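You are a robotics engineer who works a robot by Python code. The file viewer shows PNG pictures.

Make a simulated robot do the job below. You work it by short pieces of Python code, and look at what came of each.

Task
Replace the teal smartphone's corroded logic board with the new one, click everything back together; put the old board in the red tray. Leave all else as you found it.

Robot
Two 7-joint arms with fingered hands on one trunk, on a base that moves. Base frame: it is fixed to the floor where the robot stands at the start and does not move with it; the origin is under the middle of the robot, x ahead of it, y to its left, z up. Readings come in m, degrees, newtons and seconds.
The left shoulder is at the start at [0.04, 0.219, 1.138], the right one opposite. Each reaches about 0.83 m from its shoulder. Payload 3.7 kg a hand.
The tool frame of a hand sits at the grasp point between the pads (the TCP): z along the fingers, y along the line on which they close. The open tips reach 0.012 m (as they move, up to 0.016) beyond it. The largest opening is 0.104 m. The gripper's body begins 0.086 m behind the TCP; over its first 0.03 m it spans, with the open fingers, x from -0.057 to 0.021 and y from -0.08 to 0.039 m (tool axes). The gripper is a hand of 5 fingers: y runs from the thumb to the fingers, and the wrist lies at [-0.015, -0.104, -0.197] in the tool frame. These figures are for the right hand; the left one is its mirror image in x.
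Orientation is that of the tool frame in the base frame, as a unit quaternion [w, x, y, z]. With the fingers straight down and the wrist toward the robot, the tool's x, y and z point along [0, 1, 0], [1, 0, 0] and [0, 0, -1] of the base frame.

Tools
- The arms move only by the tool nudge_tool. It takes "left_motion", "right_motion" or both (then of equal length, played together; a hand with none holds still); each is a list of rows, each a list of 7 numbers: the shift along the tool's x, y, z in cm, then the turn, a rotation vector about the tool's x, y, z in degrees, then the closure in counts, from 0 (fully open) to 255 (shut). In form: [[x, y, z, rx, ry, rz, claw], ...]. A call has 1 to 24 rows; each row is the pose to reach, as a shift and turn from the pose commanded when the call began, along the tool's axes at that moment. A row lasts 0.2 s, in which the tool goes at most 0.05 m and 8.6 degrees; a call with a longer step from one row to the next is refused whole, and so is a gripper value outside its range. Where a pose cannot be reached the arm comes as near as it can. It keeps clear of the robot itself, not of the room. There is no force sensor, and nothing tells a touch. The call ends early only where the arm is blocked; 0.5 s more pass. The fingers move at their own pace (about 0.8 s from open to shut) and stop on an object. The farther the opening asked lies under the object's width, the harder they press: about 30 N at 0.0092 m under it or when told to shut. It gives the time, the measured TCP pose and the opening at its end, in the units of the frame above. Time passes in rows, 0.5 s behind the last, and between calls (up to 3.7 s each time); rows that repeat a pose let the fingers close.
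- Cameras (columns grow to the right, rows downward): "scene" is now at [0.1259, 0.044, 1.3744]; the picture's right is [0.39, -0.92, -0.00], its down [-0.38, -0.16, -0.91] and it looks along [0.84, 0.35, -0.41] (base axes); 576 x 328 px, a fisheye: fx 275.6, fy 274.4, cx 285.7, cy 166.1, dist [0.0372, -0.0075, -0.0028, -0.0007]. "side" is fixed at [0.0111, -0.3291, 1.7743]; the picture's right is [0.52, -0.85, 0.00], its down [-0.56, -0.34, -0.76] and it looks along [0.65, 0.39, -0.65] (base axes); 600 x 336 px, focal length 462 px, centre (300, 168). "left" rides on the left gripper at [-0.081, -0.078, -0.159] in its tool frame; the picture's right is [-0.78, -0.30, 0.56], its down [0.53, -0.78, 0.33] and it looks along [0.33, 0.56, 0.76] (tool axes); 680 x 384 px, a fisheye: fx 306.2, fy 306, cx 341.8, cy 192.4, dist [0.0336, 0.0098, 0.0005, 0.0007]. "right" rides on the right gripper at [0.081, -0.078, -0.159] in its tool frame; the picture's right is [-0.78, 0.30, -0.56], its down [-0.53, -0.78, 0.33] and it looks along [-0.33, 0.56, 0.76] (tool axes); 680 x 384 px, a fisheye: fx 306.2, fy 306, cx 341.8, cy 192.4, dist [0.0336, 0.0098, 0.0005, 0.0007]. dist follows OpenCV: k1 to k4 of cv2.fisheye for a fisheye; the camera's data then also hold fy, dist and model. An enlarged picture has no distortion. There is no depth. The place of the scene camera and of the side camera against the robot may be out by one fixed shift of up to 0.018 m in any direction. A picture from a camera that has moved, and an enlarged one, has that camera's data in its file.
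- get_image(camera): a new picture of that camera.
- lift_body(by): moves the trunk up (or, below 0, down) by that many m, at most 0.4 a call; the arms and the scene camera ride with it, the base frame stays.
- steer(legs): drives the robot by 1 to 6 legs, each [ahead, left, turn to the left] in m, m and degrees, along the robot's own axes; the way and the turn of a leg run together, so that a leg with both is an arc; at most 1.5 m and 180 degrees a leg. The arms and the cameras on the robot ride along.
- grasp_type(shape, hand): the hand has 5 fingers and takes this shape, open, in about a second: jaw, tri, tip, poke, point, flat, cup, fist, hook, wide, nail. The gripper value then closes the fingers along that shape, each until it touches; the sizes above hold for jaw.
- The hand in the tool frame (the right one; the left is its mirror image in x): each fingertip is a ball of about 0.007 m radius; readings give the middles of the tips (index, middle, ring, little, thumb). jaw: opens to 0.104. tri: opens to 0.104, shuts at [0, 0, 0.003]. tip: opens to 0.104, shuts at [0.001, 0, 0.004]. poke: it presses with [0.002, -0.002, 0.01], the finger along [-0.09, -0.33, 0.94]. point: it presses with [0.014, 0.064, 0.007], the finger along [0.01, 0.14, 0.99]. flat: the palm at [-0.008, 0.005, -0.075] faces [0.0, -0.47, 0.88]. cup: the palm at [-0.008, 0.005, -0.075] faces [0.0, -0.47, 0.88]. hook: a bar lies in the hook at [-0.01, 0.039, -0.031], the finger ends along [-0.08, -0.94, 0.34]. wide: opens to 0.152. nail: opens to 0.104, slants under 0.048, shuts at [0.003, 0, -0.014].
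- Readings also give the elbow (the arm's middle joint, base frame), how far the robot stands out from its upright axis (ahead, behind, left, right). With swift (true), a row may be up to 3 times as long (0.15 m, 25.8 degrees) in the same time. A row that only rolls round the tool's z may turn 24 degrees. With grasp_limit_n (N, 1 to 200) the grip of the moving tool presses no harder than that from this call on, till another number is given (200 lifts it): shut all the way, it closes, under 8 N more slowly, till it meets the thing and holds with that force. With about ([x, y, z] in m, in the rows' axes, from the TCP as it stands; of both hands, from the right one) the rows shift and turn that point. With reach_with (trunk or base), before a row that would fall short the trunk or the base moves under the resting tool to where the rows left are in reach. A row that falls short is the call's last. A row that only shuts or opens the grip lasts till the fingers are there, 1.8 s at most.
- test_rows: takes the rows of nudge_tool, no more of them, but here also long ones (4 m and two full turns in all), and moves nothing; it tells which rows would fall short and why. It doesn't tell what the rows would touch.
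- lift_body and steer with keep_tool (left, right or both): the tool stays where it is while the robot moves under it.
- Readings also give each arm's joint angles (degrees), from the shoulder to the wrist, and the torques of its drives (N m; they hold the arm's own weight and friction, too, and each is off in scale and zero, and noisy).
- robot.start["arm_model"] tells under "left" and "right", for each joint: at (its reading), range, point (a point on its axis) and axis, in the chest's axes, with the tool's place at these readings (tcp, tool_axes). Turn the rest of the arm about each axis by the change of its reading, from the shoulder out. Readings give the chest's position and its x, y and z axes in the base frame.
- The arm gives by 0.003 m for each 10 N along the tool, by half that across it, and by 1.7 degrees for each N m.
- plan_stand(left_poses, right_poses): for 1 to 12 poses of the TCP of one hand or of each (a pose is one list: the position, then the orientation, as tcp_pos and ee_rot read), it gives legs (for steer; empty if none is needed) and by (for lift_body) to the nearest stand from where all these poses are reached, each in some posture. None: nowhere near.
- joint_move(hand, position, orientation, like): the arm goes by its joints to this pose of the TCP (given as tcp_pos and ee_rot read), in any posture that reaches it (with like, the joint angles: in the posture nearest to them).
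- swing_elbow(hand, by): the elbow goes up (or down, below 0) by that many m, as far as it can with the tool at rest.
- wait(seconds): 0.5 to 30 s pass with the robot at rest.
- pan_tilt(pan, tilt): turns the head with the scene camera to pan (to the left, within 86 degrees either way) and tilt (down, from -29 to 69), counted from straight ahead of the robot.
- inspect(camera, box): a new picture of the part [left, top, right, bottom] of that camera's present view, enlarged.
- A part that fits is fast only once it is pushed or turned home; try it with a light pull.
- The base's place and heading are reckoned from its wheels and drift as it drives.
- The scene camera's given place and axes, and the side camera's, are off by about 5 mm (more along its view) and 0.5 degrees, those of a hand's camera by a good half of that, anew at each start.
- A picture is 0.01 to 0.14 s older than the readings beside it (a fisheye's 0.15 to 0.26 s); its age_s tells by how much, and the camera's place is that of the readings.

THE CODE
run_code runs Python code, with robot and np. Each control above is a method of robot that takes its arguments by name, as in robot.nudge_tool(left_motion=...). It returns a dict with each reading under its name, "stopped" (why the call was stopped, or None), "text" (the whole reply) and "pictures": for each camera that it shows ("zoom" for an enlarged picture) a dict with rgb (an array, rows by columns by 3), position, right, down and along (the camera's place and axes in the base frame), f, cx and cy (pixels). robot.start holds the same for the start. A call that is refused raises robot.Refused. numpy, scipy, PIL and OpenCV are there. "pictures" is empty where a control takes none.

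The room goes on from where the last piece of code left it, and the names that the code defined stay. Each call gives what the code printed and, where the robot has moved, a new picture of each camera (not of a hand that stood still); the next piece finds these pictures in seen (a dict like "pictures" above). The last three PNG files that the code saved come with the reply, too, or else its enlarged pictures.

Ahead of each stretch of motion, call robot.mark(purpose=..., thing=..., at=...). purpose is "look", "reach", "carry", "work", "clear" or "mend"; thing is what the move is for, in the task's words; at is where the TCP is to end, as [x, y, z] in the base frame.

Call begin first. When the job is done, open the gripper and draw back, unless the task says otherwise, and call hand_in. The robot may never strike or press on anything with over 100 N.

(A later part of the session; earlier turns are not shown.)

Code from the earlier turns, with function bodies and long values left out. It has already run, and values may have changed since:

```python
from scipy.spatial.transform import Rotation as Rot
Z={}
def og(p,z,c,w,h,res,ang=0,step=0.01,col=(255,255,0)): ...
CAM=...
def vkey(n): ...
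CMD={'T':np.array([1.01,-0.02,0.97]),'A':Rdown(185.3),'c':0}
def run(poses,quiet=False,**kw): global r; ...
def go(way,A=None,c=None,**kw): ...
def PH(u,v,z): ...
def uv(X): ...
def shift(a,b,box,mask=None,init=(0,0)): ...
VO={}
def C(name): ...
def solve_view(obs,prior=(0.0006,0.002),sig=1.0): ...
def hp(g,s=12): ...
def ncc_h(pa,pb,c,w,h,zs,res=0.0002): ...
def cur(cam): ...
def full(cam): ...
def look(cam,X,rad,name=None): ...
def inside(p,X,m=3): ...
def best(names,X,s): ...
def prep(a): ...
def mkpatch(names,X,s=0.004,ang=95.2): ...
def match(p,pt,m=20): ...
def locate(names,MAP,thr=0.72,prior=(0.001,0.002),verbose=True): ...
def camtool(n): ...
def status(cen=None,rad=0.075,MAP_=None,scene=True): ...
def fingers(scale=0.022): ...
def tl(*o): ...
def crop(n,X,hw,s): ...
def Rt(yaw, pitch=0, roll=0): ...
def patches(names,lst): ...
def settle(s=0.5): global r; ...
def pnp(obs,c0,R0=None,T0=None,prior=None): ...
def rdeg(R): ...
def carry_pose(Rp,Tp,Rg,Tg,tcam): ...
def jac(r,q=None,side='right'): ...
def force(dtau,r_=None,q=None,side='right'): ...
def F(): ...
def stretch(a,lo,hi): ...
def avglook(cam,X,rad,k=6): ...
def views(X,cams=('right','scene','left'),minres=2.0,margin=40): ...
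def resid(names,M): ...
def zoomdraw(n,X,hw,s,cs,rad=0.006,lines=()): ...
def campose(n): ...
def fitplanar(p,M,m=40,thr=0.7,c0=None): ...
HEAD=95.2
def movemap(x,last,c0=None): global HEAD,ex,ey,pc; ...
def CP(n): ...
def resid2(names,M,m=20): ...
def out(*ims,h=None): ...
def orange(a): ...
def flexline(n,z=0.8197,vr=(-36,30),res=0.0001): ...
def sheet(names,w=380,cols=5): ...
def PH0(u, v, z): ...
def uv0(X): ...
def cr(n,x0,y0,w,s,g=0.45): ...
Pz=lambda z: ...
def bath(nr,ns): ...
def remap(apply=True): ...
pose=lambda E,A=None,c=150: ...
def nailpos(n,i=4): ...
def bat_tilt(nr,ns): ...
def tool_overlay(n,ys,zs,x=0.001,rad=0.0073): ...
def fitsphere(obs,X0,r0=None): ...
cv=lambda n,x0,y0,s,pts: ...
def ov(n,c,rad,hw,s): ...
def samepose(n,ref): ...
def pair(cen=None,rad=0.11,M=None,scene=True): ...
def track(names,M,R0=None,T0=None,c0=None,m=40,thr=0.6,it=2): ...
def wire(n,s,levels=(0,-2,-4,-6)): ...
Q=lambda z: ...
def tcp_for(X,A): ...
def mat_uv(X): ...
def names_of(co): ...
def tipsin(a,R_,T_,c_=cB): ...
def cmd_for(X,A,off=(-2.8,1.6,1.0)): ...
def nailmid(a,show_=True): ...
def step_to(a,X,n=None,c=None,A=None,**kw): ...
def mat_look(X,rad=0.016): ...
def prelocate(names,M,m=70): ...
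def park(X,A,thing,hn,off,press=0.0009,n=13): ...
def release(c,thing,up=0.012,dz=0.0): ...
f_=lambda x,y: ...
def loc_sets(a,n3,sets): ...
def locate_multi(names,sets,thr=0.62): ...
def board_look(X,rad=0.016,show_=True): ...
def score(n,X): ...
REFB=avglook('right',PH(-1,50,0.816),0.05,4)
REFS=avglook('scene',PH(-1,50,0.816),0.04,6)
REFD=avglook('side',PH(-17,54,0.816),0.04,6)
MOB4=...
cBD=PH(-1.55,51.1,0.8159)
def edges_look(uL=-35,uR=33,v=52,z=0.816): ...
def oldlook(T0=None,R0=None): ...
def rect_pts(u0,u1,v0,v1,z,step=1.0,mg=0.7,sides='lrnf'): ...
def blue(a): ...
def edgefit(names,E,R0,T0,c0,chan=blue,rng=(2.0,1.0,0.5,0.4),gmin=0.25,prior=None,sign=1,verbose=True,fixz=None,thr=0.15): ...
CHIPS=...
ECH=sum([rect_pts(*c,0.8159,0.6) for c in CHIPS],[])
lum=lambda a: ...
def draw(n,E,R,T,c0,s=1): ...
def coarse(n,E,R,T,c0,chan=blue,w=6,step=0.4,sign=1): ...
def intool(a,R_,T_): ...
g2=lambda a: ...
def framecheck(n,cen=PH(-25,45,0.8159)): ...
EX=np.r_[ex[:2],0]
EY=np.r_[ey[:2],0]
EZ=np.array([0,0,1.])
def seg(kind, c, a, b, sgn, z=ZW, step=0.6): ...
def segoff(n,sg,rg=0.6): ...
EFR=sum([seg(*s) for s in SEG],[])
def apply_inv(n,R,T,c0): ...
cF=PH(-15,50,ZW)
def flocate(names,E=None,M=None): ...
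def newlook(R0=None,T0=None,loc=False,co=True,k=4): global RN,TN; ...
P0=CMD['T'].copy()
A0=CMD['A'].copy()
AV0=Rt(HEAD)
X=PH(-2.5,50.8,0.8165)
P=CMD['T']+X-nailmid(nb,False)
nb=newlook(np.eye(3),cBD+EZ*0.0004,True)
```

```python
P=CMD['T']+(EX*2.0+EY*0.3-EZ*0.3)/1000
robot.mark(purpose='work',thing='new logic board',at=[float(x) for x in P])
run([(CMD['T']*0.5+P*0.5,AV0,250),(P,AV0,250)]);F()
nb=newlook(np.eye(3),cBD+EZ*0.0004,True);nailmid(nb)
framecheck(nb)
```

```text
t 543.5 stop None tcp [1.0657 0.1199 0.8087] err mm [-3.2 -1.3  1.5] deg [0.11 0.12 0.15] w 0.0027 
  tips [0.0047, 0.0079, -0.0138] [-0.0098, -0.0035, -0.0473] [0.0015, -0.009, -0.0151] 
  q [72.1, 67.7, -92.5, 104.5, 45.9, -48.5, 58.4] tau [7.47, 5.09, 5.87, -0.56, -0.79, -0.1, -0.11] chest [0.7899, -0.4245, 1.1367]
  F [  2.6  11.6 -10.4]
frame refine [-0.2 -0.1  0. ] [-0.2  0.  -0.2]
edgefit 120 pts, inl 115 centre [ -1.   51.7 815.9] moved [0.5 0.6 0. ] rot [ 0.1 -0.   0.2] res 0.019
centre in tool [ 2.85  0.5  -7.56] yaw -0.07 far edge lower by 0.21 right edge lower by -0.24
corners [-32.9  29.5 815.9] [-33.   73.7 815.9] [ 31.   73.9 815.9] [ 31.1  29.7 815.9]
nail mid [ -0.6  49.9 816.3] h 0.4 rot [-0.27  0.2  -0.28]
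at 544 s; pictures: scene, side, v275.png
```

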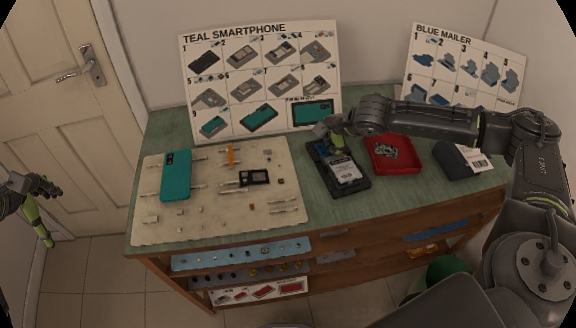

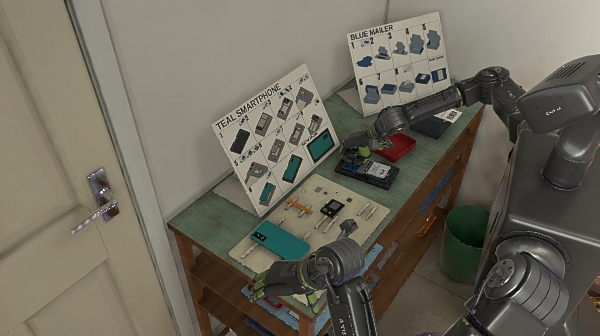

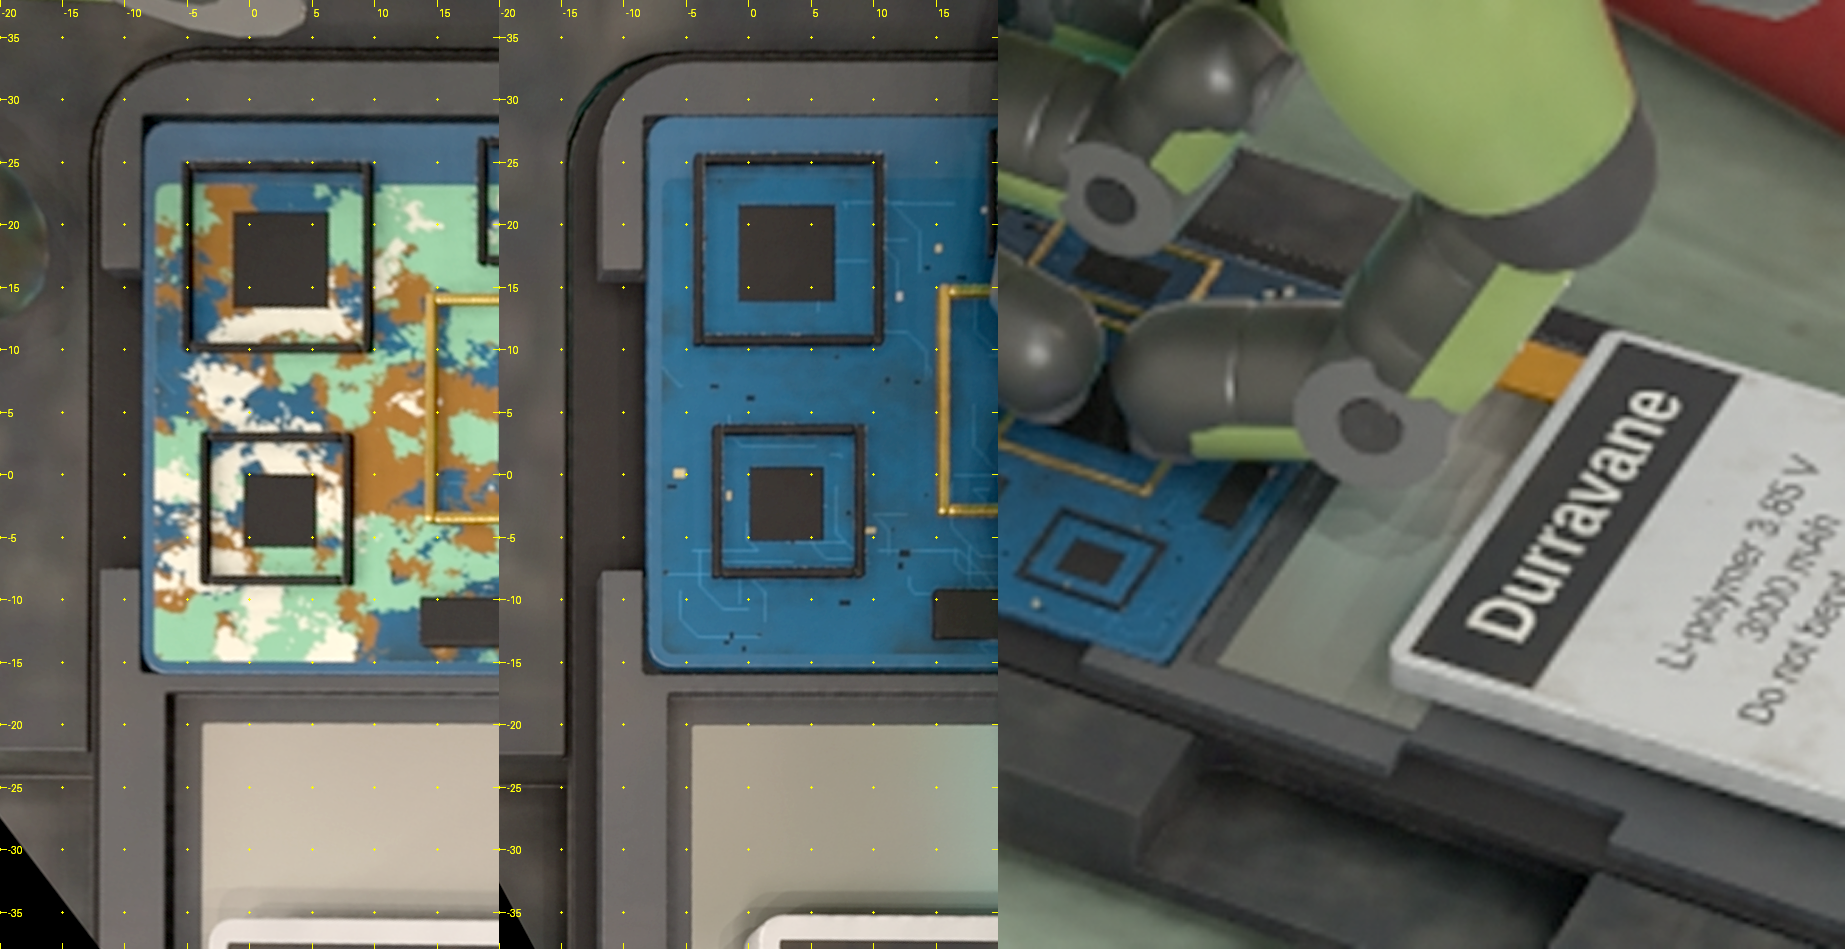

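```python
P0=CMD['T']+(-EX*1.6-EY*0.3)/1000;P=P0-EZ*0.004
robot.mark(purpose='work',thing='new logic board',at=[float(x) for x in P])
run([(P0-EZ*0.001,AV0,250),(P0-EZ*0.0025,AV0,250),(P,AV0,250),(P,AV0,250)]);F()
nb=newlook(np.eye(3),cBD+EZ*0.0002,True);nailmid(nb)
framecheck(nb)
```

```text
t 544.8 stop None tcp [1.0657 0.1199 0.8083] err mm [-1.6 -0.9  5.1] deg [0.57 0.25 0.04] w 0.0033 
  tips [0.0047, 0.0079, -0.0138] [-0.0098, -0.0035, -0.0473] [0.0026, -0.0093, -0.0152] 
  q [71.8, 67.7, -92.4, 104.4, 45.4, -48.2, 58.7] tau [6.11, 3.78, 4.05, 0.13, -0.41, -0.19, -0.09] chest [0.7909, -0.4252, 1.1363]
  F [  1.3  11.3 -14.4]
frame refine [-0.2 -0.2  0. ] [-0.2  0.  -0.2]
edgefit 119 pts, inl 114 centre [ -0.9  51.8 815.9] moved [0.6 0.7 0. ] rot [ 0.1 -0.1  0.2] res 0.021
centre in tool [ 3.47 -0.28 -8.24] yaw -0.12 far edge lower by 0.54 right edge lower by -0.36
corners [-32.8  29.5 815.7] [-33.   73.7 815.8] [ 31.   73.9 816. ] [ 31.2  29.7 815.9]
nail mid [  0.   50.7 815.6] h -0.3 rot [-0.65  0.22 -0.34]
at 545 s; pictures: scene, side, v276.png
```

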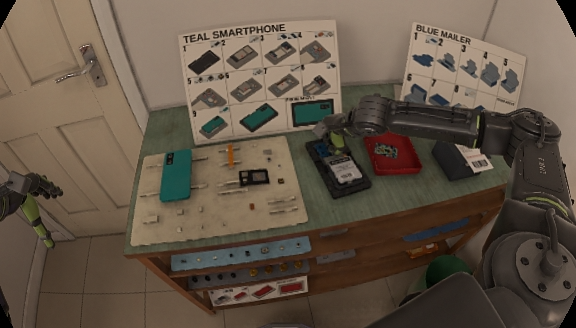

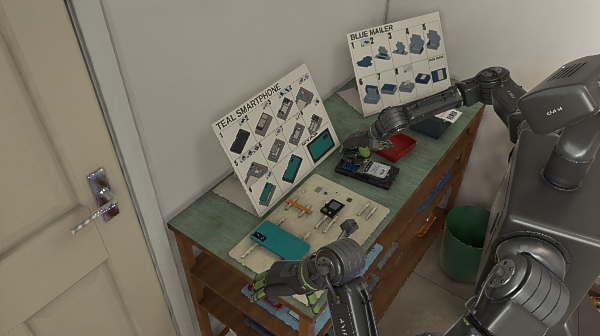

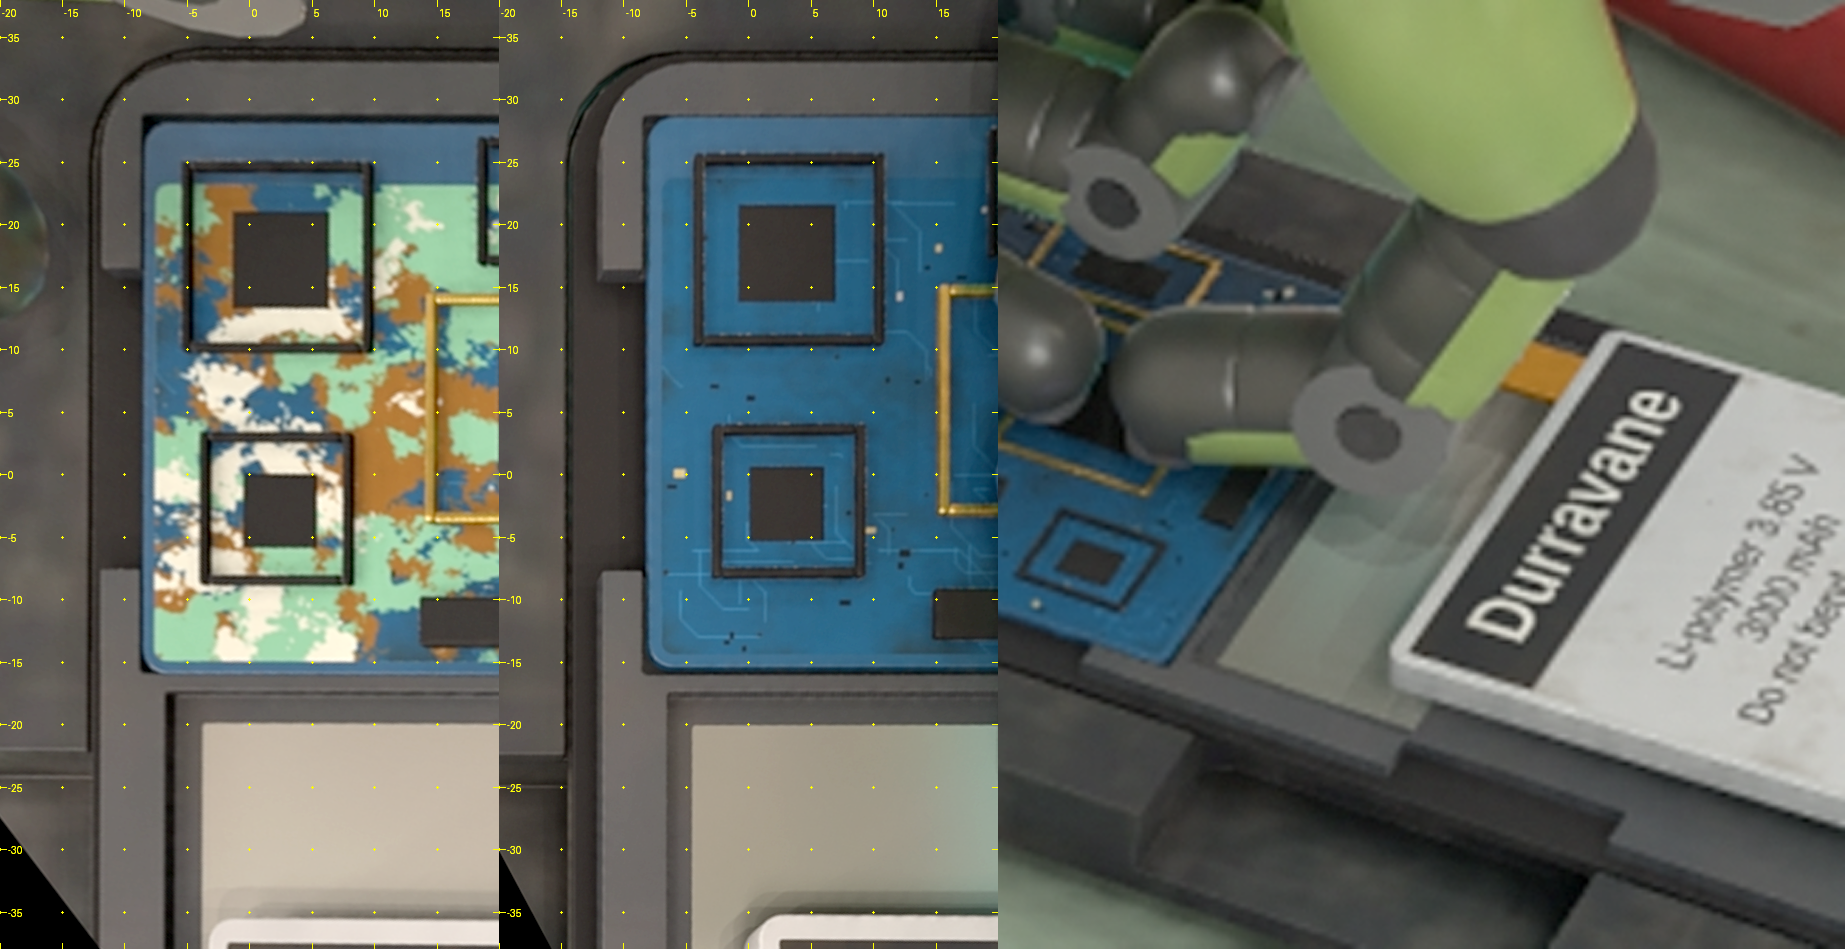

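```python
def cmp_views():
    s=avglook('side',PH(-2,50,0.816),0.045,8);c=avglook('scene',PH(-2,50,0.816),0.045,8);return s,c
s1,c1=cmp_views()
cen=PH(-22,45,0.8159)
def rel(n,ref=None):
    R,T=edgefit([n],EFR,np.eye(3),cF,cF,lum,(1.0,0.7,0.6),0.04,prior=0.01,fixz=cF[2],verbose=False)
    print(n,CAM[n],'frame',np.round(uv(T)-uv(cF),2),rdeg(R))
print(CAM[REFD],CAM[REFS],VO.get(vkey(REFD)),VO.get(vkey(s1)),vkey(REFD)==vkey(s1))
out(*[g2(og(C(n),0.8159,cen,0.036,0.07,0.00008,HEAD,0.005)) for n in (REFD,s1,REFS,c1)])
```

```text
side scene [ 0.0001 -0.0001  0.0002 -0.0013 -0.0001 -0.017 ] [ 0.0001 -0.0001  0.0002 -0.0013 -0.0001 -0.017 ] True
at 545 s; pictures: v277.png
```

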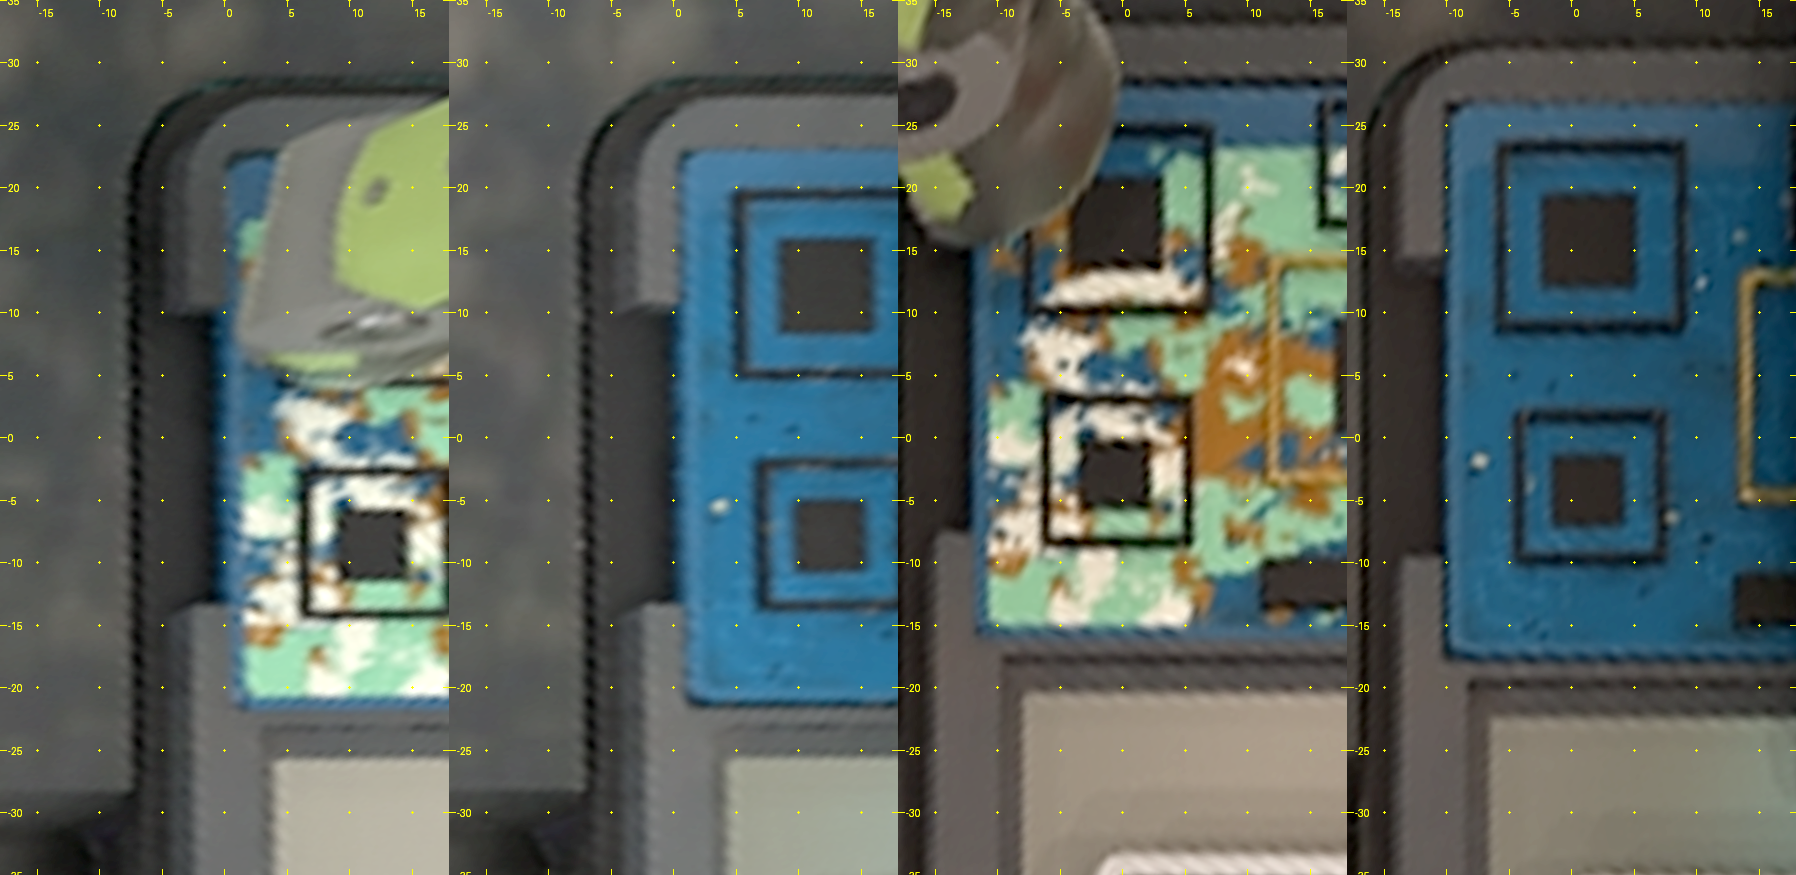

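```python
def shift2(n,E,chan,T0=None,rng=(0.9,0.6,0.5),gmin=0.08,c0=None,w=0):
    c0=np.mean([e[0] for e in E],0);T=c0+(np.zeros(3) if T0 is None else T0)
    if w: T=coarse(n,E,np.eye(3),T,c0,chan,w,0.3)
    R,T=edgefit([n],E,np.eye(3),T,c0,chan,rng,gmin,prior=0.002,fixz=c0[2],verbose=False);return np.array([(T-c0)@EX,(T-c0)@EY])*1000
dark=lambda a:np.log(np.clip(a.astype(float).max(2),0,70)+10)
# re-seat the side camera on the old, seated board
T1=coarse(REFD,ECH,np.eye(3),cBD,cBD,dark,12,0.5)
R,T=edgefit([REFD],ECH,np.eye(3),T1,cBD,dark,(1.0,0.7,0.6),0.1,prior=0.002,fixz=cBD[2]);apply_inv(REFD,R,T,cBD)
ECs=[rect_pts(*c,0.8159,0.5) for c in CHIPS]
sides=[n for n in Z if CAM[n]=='side' and int(n[1:])>=int(REFD[1:]) and inside(C(n),np.array([PH(-30,35,0.816),PH(-20,65,0.816)]))] if True else []
print(REFD,sides)
for n in sides:
    f=shift2(n,EFR,lum,gmin=0.04)
    print(n,'frame',np.round(f,2),'gold',np.round(shift2(n,ECs[0],dark,w=2)-f,2),'grey',np.round(shift2(n,ECs[1],dark,w=2)-f,2),'cu',np.round(shift2(n,ECs[4],dark,w=2)-f,2))
```

```text
edgefit 147 pts, inl 80 centre [ 11.2  45.6 815.9] moved [12.7 -5.5  0. ] rot [-0.  -0.   0.3] res 0.143
Traceback (most recent call last):
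  File "code298", line 10, in <module>
    sides=[n for n in Z if CAM[n]=='side' and int(n[1:])>=int(REFD[1:]) and inside(C(n),np.array([PH(-30,35,0.816),PH(-20,65,0.816)]))] if True else []
                           ~~~^^^
KeyError: 's1'
at 545 s; pictures: none, as the robot has not moved
```

```python
out(draw(REFD,ECH+EFR,np.eye(3),cBD,cBD,2))
sides=[n for n in Z if n[0]=='z' and n[1:].isdigit() and CAM.get(n)=='side' and int(n[1:])>=int(REFD[1:]) and inside(C(n),np.array([PH(-30,35,0.816),PH(-20,65,0.816)]))]
print(REFD,sides)
for n in sides:
    f=shift2(n,EFR,lum,gmin=0.04)
    print(n,'frame',np.round(f,2),'gold',np.round(shift2(n,ECs[0],dark,w=2)-f,2),'grey',np.round(shift2(n,ECs[1],dark,w=2)-f,2),'cu',np.round(shift2(n,ECs[4],dark,w=2)-f,2))
```

```text
z1014 ['z1014', 'z1057', 'z1094', 'z1132', 'z1179', 'z1225', 'z1232', 'z1292', 'z1307', 'z1314', 'z1321', 'z1328', 'z1334', 'z1342', 'z1350', 'z1358', 'z1366', 'z1374', 'z1382', 'z1390', 'z1391']
z1014 frame [-0.82  0.06] gold [ 0.73 -0.12] grey [ 0.24 -0.04] cu [ 1.   -0.01]
edgefit: too few 0
z1057 frame [-0.61 -0.05] gold [ 0.41 -0.45] grey [ 0.08 -0.13] cu [0.68 0.35]
edgefit: too few 0
z1094 frame [ 0.61 -0.2 ] gold [-1.11  2.1 ] grey [-1.28 -0.14] cu [-0.55  0.32]
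edgefit: too few 0
z1132 frame [-0.91 -0.03] gold [-0.79  0.43] grey [2.68 1.19] cu [-0.2   0.67]
z1179 frame [-0.98  0.13] gold [2.06 0.22] grey [2.1  0.08] cu [3.75 0.71]
edgefit: too few 0
z1225 frame [-0.7   0.23] gold [      -1.09 63249697.2 ] grey [0.31 1.09] cu [-1.31 -0.88]
edgefit: too few 0
edgefit: too few 0
edgefit: too few 6
z1232 frame [-0.32  0.31] gold [ 1.62 -0.81] grey [-1.08 -1.71] cu [ 2.22 -1.11]
z1292 frame [-0.66  0.47] gold [-0.39  1.13] grey [2.37 1.61] cu [2.76 0.7 ]
z1307 frame [-0.65 -0.04] gold [2.92 1.22] grey [3.2  1.19] cu [3.53 1.55]
edgefit: too few 0
z1314 frame [-0.61 -0.05] gold [3.29 1.09] grey [3930112.44       1.03] cu [2.64 1.36]
z1321 frame [-0.56 -0.04] gold [0.46 0.68] grey [1.12 0.69] cu [ 0.39 -2.51]
edgefit: too few 0
z1328 frame [-0.62  0.02] gold [42236060.65       -0.22] grey [ 0.62 -0.16] cu [ 1.95 -2.66]
edgefit: too few 0
z1334 frame [-0.61 -0.  ] gold [2095105.39      -0.21] grey [ 0.61 -0.15] cu [ 1.94 -2.64]
z1342 frame [-0.65 -0.01] gold [3.3  0.24] grey [3.32 0.19] cu [ 0.76 -2.45]
z1350 frame [-0.63 -0.02] gold [3.25 0.41] grey [3.13 0.28] cu [ 0.55 -2.28]
z1358 frame [-0.56 -0.06] gold [1.81 0.97] grey [1.81 0.88] cu [2.66 1.62]
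z1366 frame [-0.58 -0.01] gold [0.87 0.65] grey [1.12 0.58] cu [0.6  0.34]
z1374 frame [-0.68  0.01] gold [1.   0.57] grey [1.12 0.61] cu [0.81 0.44]
z1382 frame [-0.69  0.03] gold [0.77 0.47] grey [1.01 0.49] cu [1.47 0.61]
z1390 frame [-0.68  0.01] gold [0.7  0.49] grey [0.89 0.47] cu [1.45 0.66]
z1391 frame [-0.62  0.06] gold [0.67 0.47] grey [0.88 0.55] cu [1.3  0.66]
at 545 s; pictures: v278.png
```

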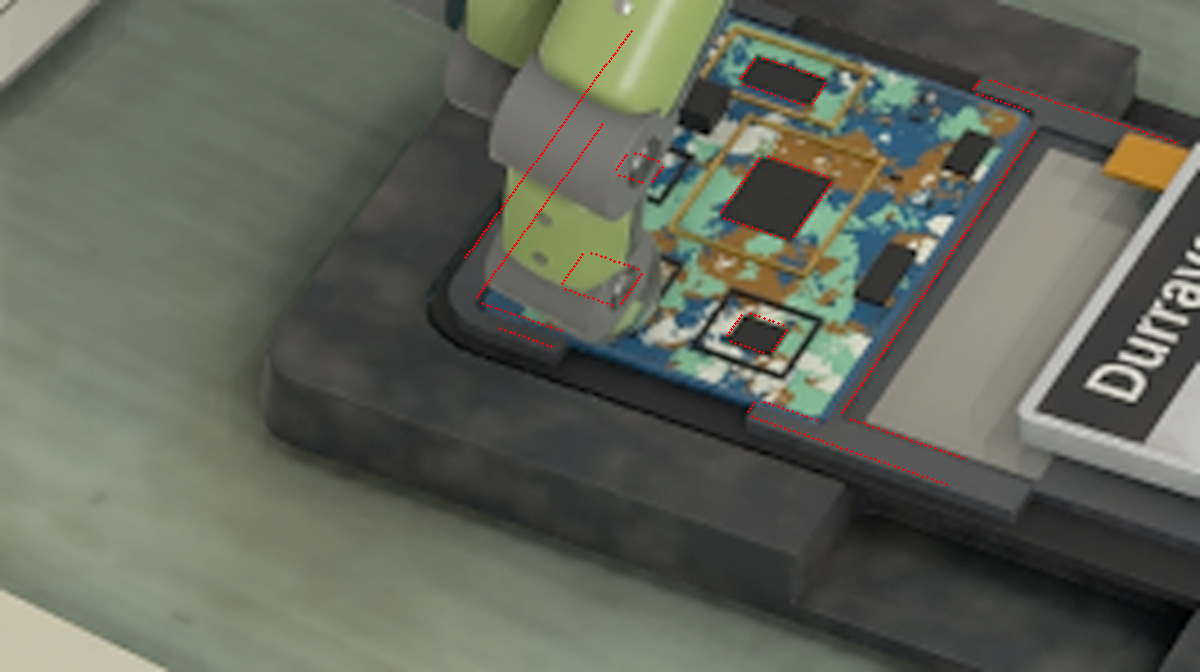

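```python
P0=CMD['T']+(-EX*1.2-EY*1.2)/1000;P=P0-EZ*0.003
robot.mark(purpose='work',thing='new logic board',at=[float(x) for x in P])
run([(P0,AV0,250),(P0-EZ*0.0015,AV0,250),(P,AV0,250),(P,AV0,250)]);F()
nb=newlook(np.eye(3),cBD,True)
def sidecheck(k=4):
    n=avglook('side',PH(-2,50,0.816),0.045,k);f=shift2(n,EFR,lum,gmin=0.04)
    print('side: frame',np.round(f,2),'grey',np.round(shift2(n,ECs[1],dark,w=2)-[-0.58,0.02],2),'cu',np.round(shift2(n,ECs[4],dark,w=2)-[0.18,0.05],2));return n
sidecheck();framecheck(nb)
```

```text
t 546.1 stop None tcp [1.0654 0.1196 0.8087] err mm [-0.8  0.1  8.5] deg [ 0.79  0.25 -0.07] w 0.0024 
  tips [0.0047, 0.0079, -0.0138] [-0.0098, -0.0035, -0.0473] [0.0026, -0.0093, -0.0152] 
  q [71.5, 67.8, -92.2, 104.6, 44.8, -48.2, 59.2] tau [3.76, 2.43, 2.4, 0.92, 0.04, 0.0, -0.07] chest [0.7915, -0.4249, 1.1364]
  F [ -1.1  12.1 -19.6]
frame refine [-0.2 -0.2  0. ] [-0.3  0.  -0.2]
edgefit 120 pts, inl 118 centre [ -1.   51.7 816. ] moved [0.5 0.6 0.1] rot [ 0.  -0.1  0.2] res 0.019
centre in tool [ 3.06  0.22 -7.79] yaw 0.02 far edge lower by 0.9 right edge lower by -0.39
corners [-32.9  29.4 815.9] [-33.1  73.6 815.9] [ 30.9  73.8 816. ] [ 31.1  29.7 816. ]
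side: frame [-0.65  0.07] grey [0.73 0.59] cu [0.47 0.67]
at 546 s; pictures: scene, side, v279.png
```

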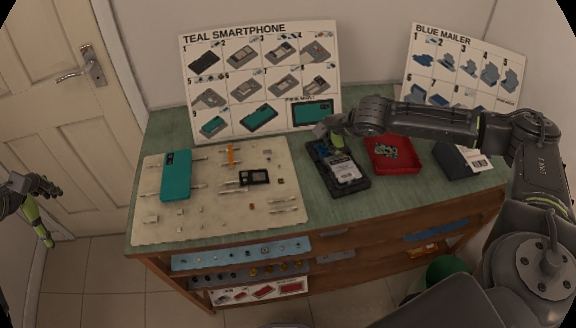

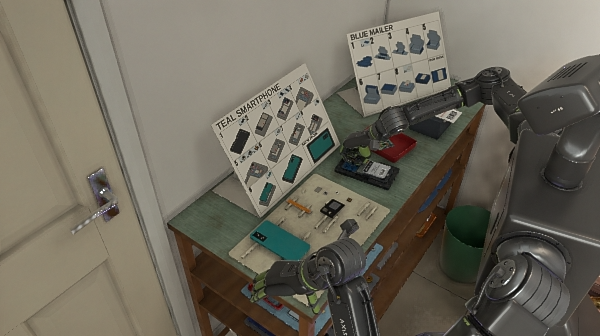

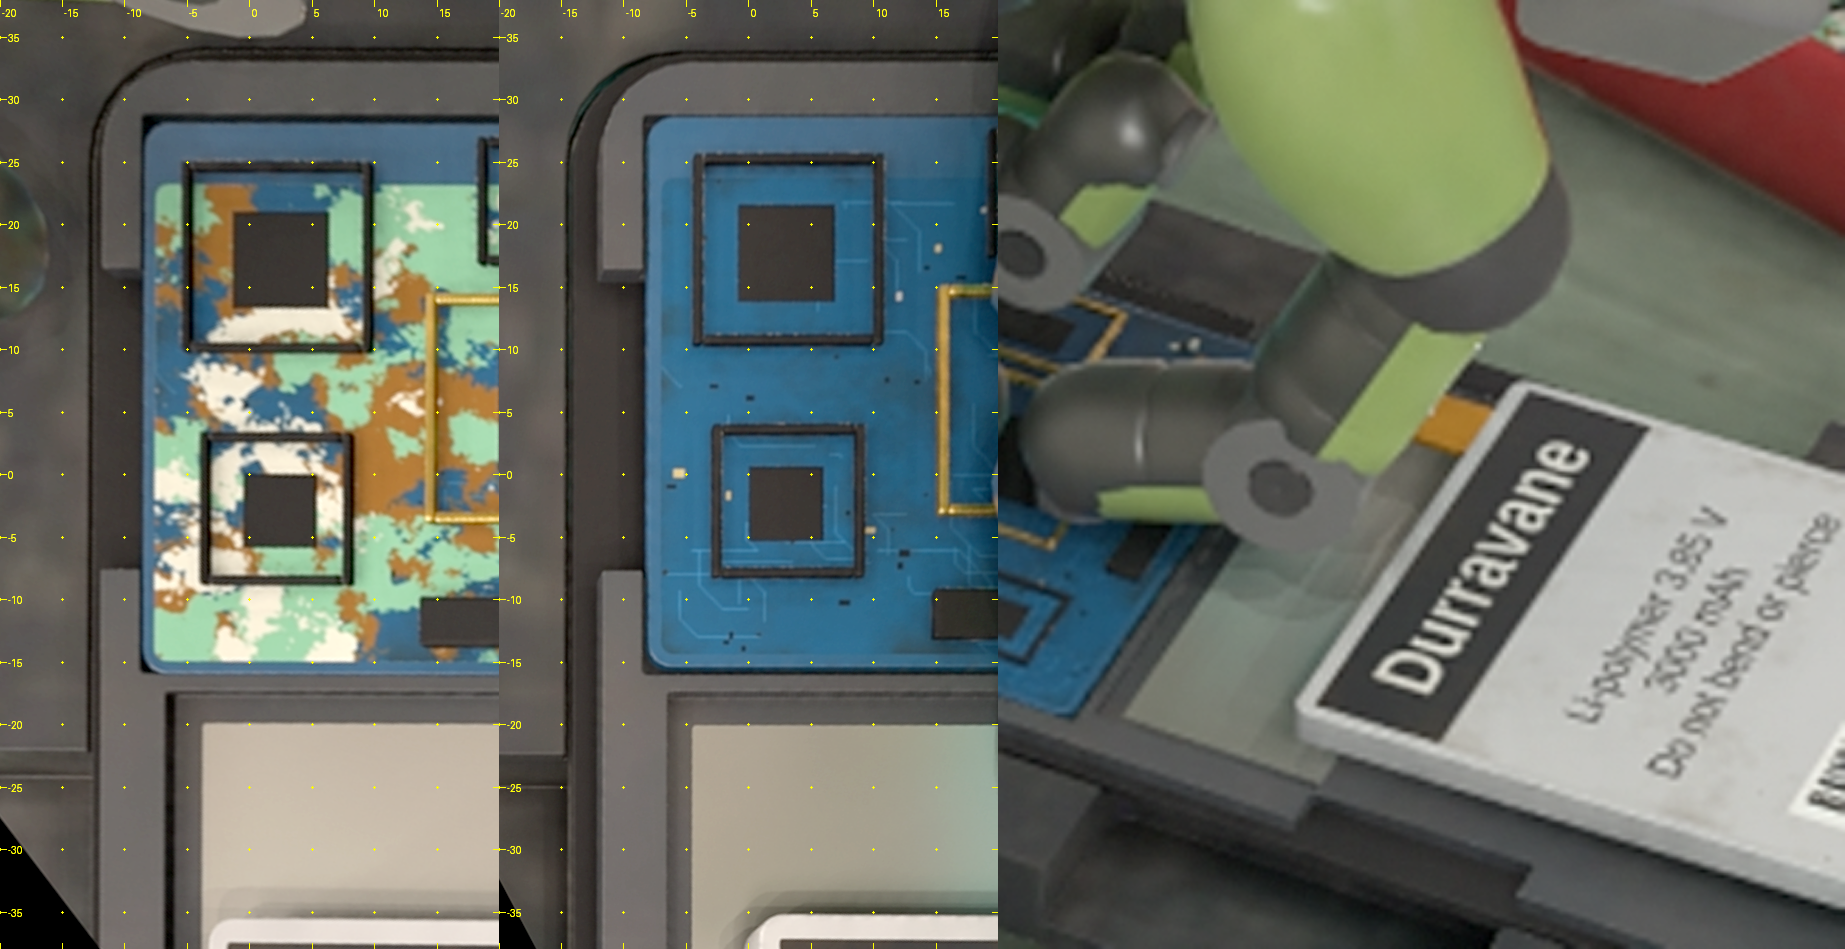

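```python
P0=CMD['T'].copy();P=P0+EZ*0.022
robot.mark(purpose='clear',thing='new logic board',at=[float(x) for x in P])
go([P],n=6);F()
nb=newlook(np.eye(3),cBD,True)
sidecheck(8);framecheck(nb)
```

```text
t 547.7 stop None tcp [1.0642 0.1193 0.8214] err mm [-2.  -0.2 -0.8] deg [-0.24  0.34 -0.07] w 0.0034 
  tips [0.0032, 0.0096, -0.013] [-0.0098, -0.0035, -0.0473] [0.002, -0.0094, -0.0152] 
  q [73.1, 68.3, -91.3, 105.7, 47.9, -50.6, 57.2] tau [9.29, 3.27, 7.2, 1.06, -0.53, 0.39, -0.05] chest [0.7908, -0.4242, 1.1367]
  F [ 0.5  8.7 -5.1]
frame refine [-0.2 -0.1  0. ] [-0.2  0.  -0.2]
edgefit 157 pts, inl 155 centre [ -1.   51.7 816. ] moved [0.5 0.6 0.1] rot [ 0.1 -0.2  0.2] res 0.019
centre in tool [1.88 0.59 4.39] yaw 0.03 far edge lower by -0.26 right edge lower by -0.44
corners [-32.9  29.4 815.9] [-33.   73.6 815.9] [ 31.   73.8 816.2] [ 31.1  29.6 816.1]
edgefit: too few 0
side: frame [-0.6   0.08] grey [0.91 0.59] cu [5.8000e-01 1.2071e+08]
at 548 s; pictures: scene, right, side, v280.png
```

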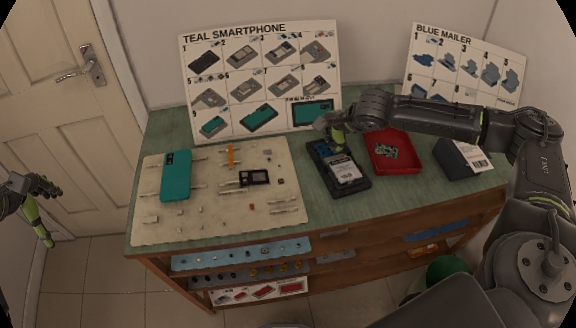

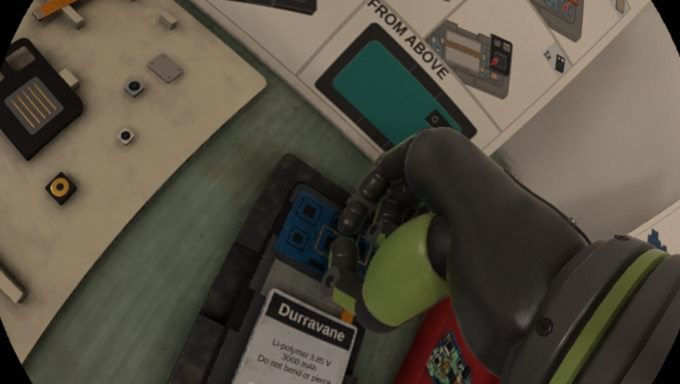

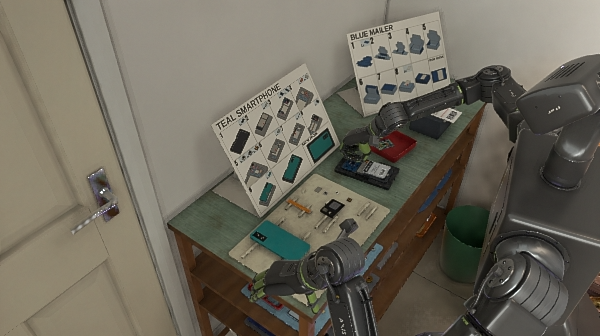

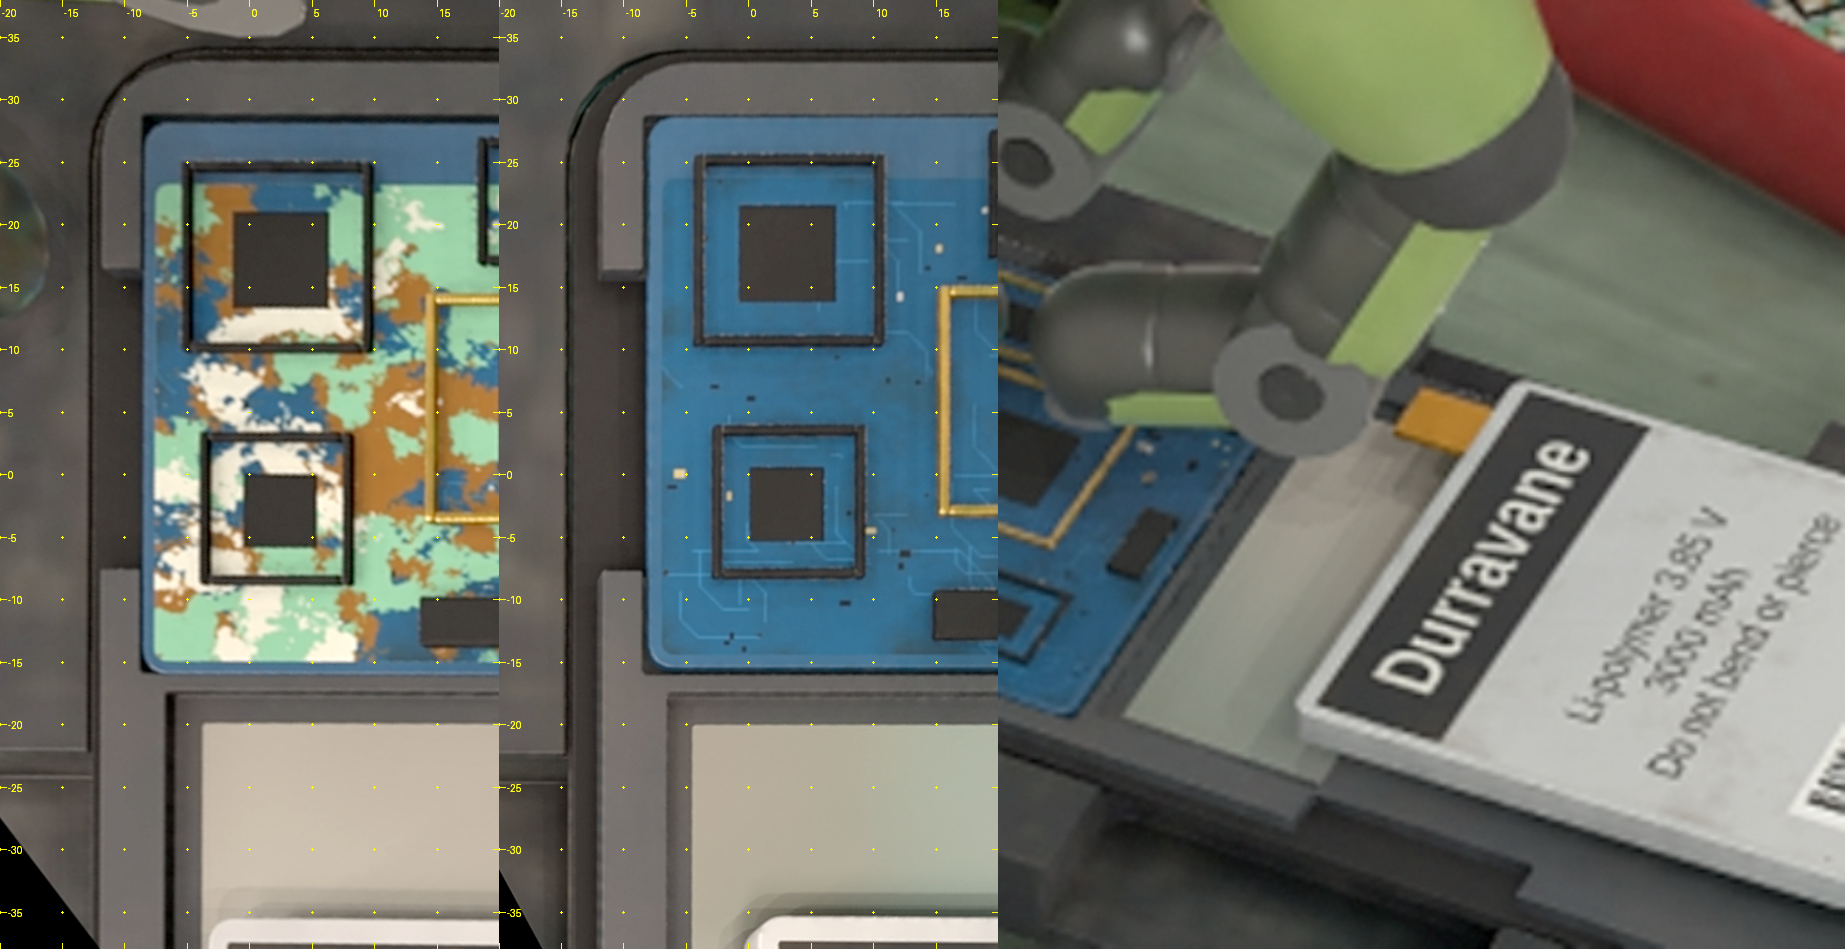

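```python
test=np.array([PH(-34,28,0.816),PH(-34,74,0.816),PH(0,50,0.816)])
lst=[]
for n in Z:
    if not(n[0]=='z' and n[1:].isdigit()) or CAM.get(n) not in('right',) or int(n[1:])>1200: continue
    p=C(n)
    if vkey(n) not in VO or not inside(p,test): continue
    sc=p['f']/np.linalg.norm(test[2]-p['position'])/1000
    if sc<4.5: continue
    lst.append((n,sc))
print(len(lst))
done=set()
for n,sc in lst:
    if vkey(n) in done: continue
    done.add(vkey(n));p=C(n);d=[]
    for pt in MOB4:
        if not inside(p,np.array([pt['X']+[a*0.005,b*0.005,0] for a in(-1,1) for b in(-1,1)])): continue
        mm=match(p,pt,14)
        if mm and mm[1]>0.75: d.append([(mm[0]-pt['X'])@EX*1000,(mm[0]-pt['X'])@EY*1000])
    if len(d)<3: continue
    f=shift2(n,EFR,lum,gmin=0.1)
    print(n,round(sc,1),'cam',uv(p['position']).round(),'n',len(d),'board',np.round(np.median(d,0),2),'frame',np.round(f,2),'rel',np.round(np.median(d,0)-f,2))
```

```text
69
z763 9.0 cam [ 46. -42. 979.] n 7 board [-0.07 -0.04] frame [-0.01 -0.06] rel [-0.06  0.02]
z777 11.0 cam [ 45. -43. 966.] n 5 board [-0.04  0.07] frame [-0.01 -0.05] rel [-0.04  0.12]
z784 11.0 cam [ 45. -42. 966.] n 5 board [-0.06  0.18] frame [ 0.03 -0.03] rel [-0.09  0.2 ]
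z791 10.7 cam [ 45. -41. 975.] n 4 board [-0.06  0.18] frame [0.03 0.  ] rel [-0.08  0.17]
z807 11.1 cam [ 46. -39. 965.] n 4 board [-0.09  0.17] frame [-0.07 -0.11] rel [-0.01  0.28]
z814 10.7 cam [ 46. -38. 976.] n 4 board [0.12 0.41] frame [-0.15 -0.2 ] rel [0.27 0.61]
z841 8.9 cam [-97. -12. 978.] n 3 board [0.6  0.23] frame [-0.06 -0.51] rel [0.66 0.74]
z855 8.7 cam [-99. -12. 976.] n 5 board [0.37 0.04] frame [0.2  0.12] rel [ 0.16 -0.08]
z878 7.0 cam [-52. -17. 978.] n 17 board [ 0.13 -0.06] frame [-0.04 -0.05] rel [ 0.17 -0.01]
z963 7.6 cam [-76.  -8. 973.] n 17 board [ 0.24 -0.05] frame [0.02 0.24] rel [ 0.22 -0.29]
z966 7.4 cam [-75.  -9. 967.] n 15 board [ 0.36 -0.07] frame [-0.27 -0.01] rel [ 0.63 -0.06]
z973 7.4 cam [-75.  -8. 965.] n 12 board [0.35 0.08] frame [-0.29 -0.46] rel [0.64 0.54]
z980 7.4 cam [-75.  -8. 974.] n 17 board [ 0.17 -0.09] frame [0.03 0.03] rel [ 0.14 -0.12]
z995 7.6 cam [ 76. -22. 981.] n 26 board [0.01 0.  ] frame [0.03 0.1 ] rel [-0.02 -0.09]
z1022 7.7 cam [ 75. -26. 971.] n 26 board [-0.18 -0.05] frame [-0.14  0.02] rel [-0.04 -0.07]
z1032 7.8 cam [ 78. -25. 966.] n 25 board [-0.59 -0.05] frame [-0.4  -0.07] rel [-0.19  0.02]
z1042 7.7 cam [ 76. -27. 972.] n 26 board [-0.18 -0.06] frame [-0.24 -0.04] rel [ 0.06 -0.02]
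z1073 7.7 cam [ 73. -26. 972.] n 26 board [-0.14  0.03] frame [-0.07 -0.06] rel [-0.07  0.09]
z1102 7.7 cam [ 73. -26. 971.] n 26 board [-0.14  0.04] frame [-0.04 -0.06] rel [-0.1   0.09]
z1180 7.1 cam [ 77. -26. 982.] n 25 board [0.84 0.32] frame [-0.18 -0.08] rel [1.03 0.4 ]
at 548 s; pictures: none, as the robot has not moved
```

```python
NB93=nb
AC=Rt(175.3)
P=PH(-12,50,0.834)
robot.mark(purpose='reach',thing='silver shield can',at=[float(x) for x in P])
go([P],AC,198,n=17)
nb=newlook(np.eye(3),cBD,True,k=6);NB183=nb
cen=PH(0,50,0.8159)
out(g2(og(C(REFB),0.8159,cen,0.076,0.06,0.00008,HEAD,0.005)),g2(og(C(nb),0.8159,cen,0.076,0.06,0.00008,HEAD,0.005)))
print(uv(C(nb)['position']))
```

```text
t 551.4 stop None tcp [1.0481 0.1191 0.8334] err mm [-2.3 -1.4 -0.6] deg [-0.23  0.25  0.08] w 0.0238 
  tips [0.003, 0.0188, -0.014] [-0.0098, -0.0035, -0.0473] [0.0036, -0.0185, -0.0155] 
  q [73.9, 57.5, -84.6, 71.5, 121.0, -66.5, -75.8] tau [11.51, 3.22, 6.88, 0.8, 0.49, 0.06, -0.05] chest [0.7908, -0.4239, 1.1371]
frame refine [ 0.  -0.1  0. ] [-0.  -0.  -0.1]
edgefit 144 pts, inl 144 centre [ -1.3  51.8 815.6] moved [ 0.2  0.7 -0.3] rot [-0.1  0.2  0.2] res 0.017
centre in tool [ -2.2  -13.76  18.1 ] yaw -80.7 far edge lower by -0.14 right edge lower by 0.03
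corners [-33.1  29.5 815.8] [-33.3  73.7 815.7] [ 30.7  73.9 815.5] [ 30.9  29.7 815.6]
[ 50.  -36.6 990. ]
at 551 s; pictures: scene, right, side, v281.png
```

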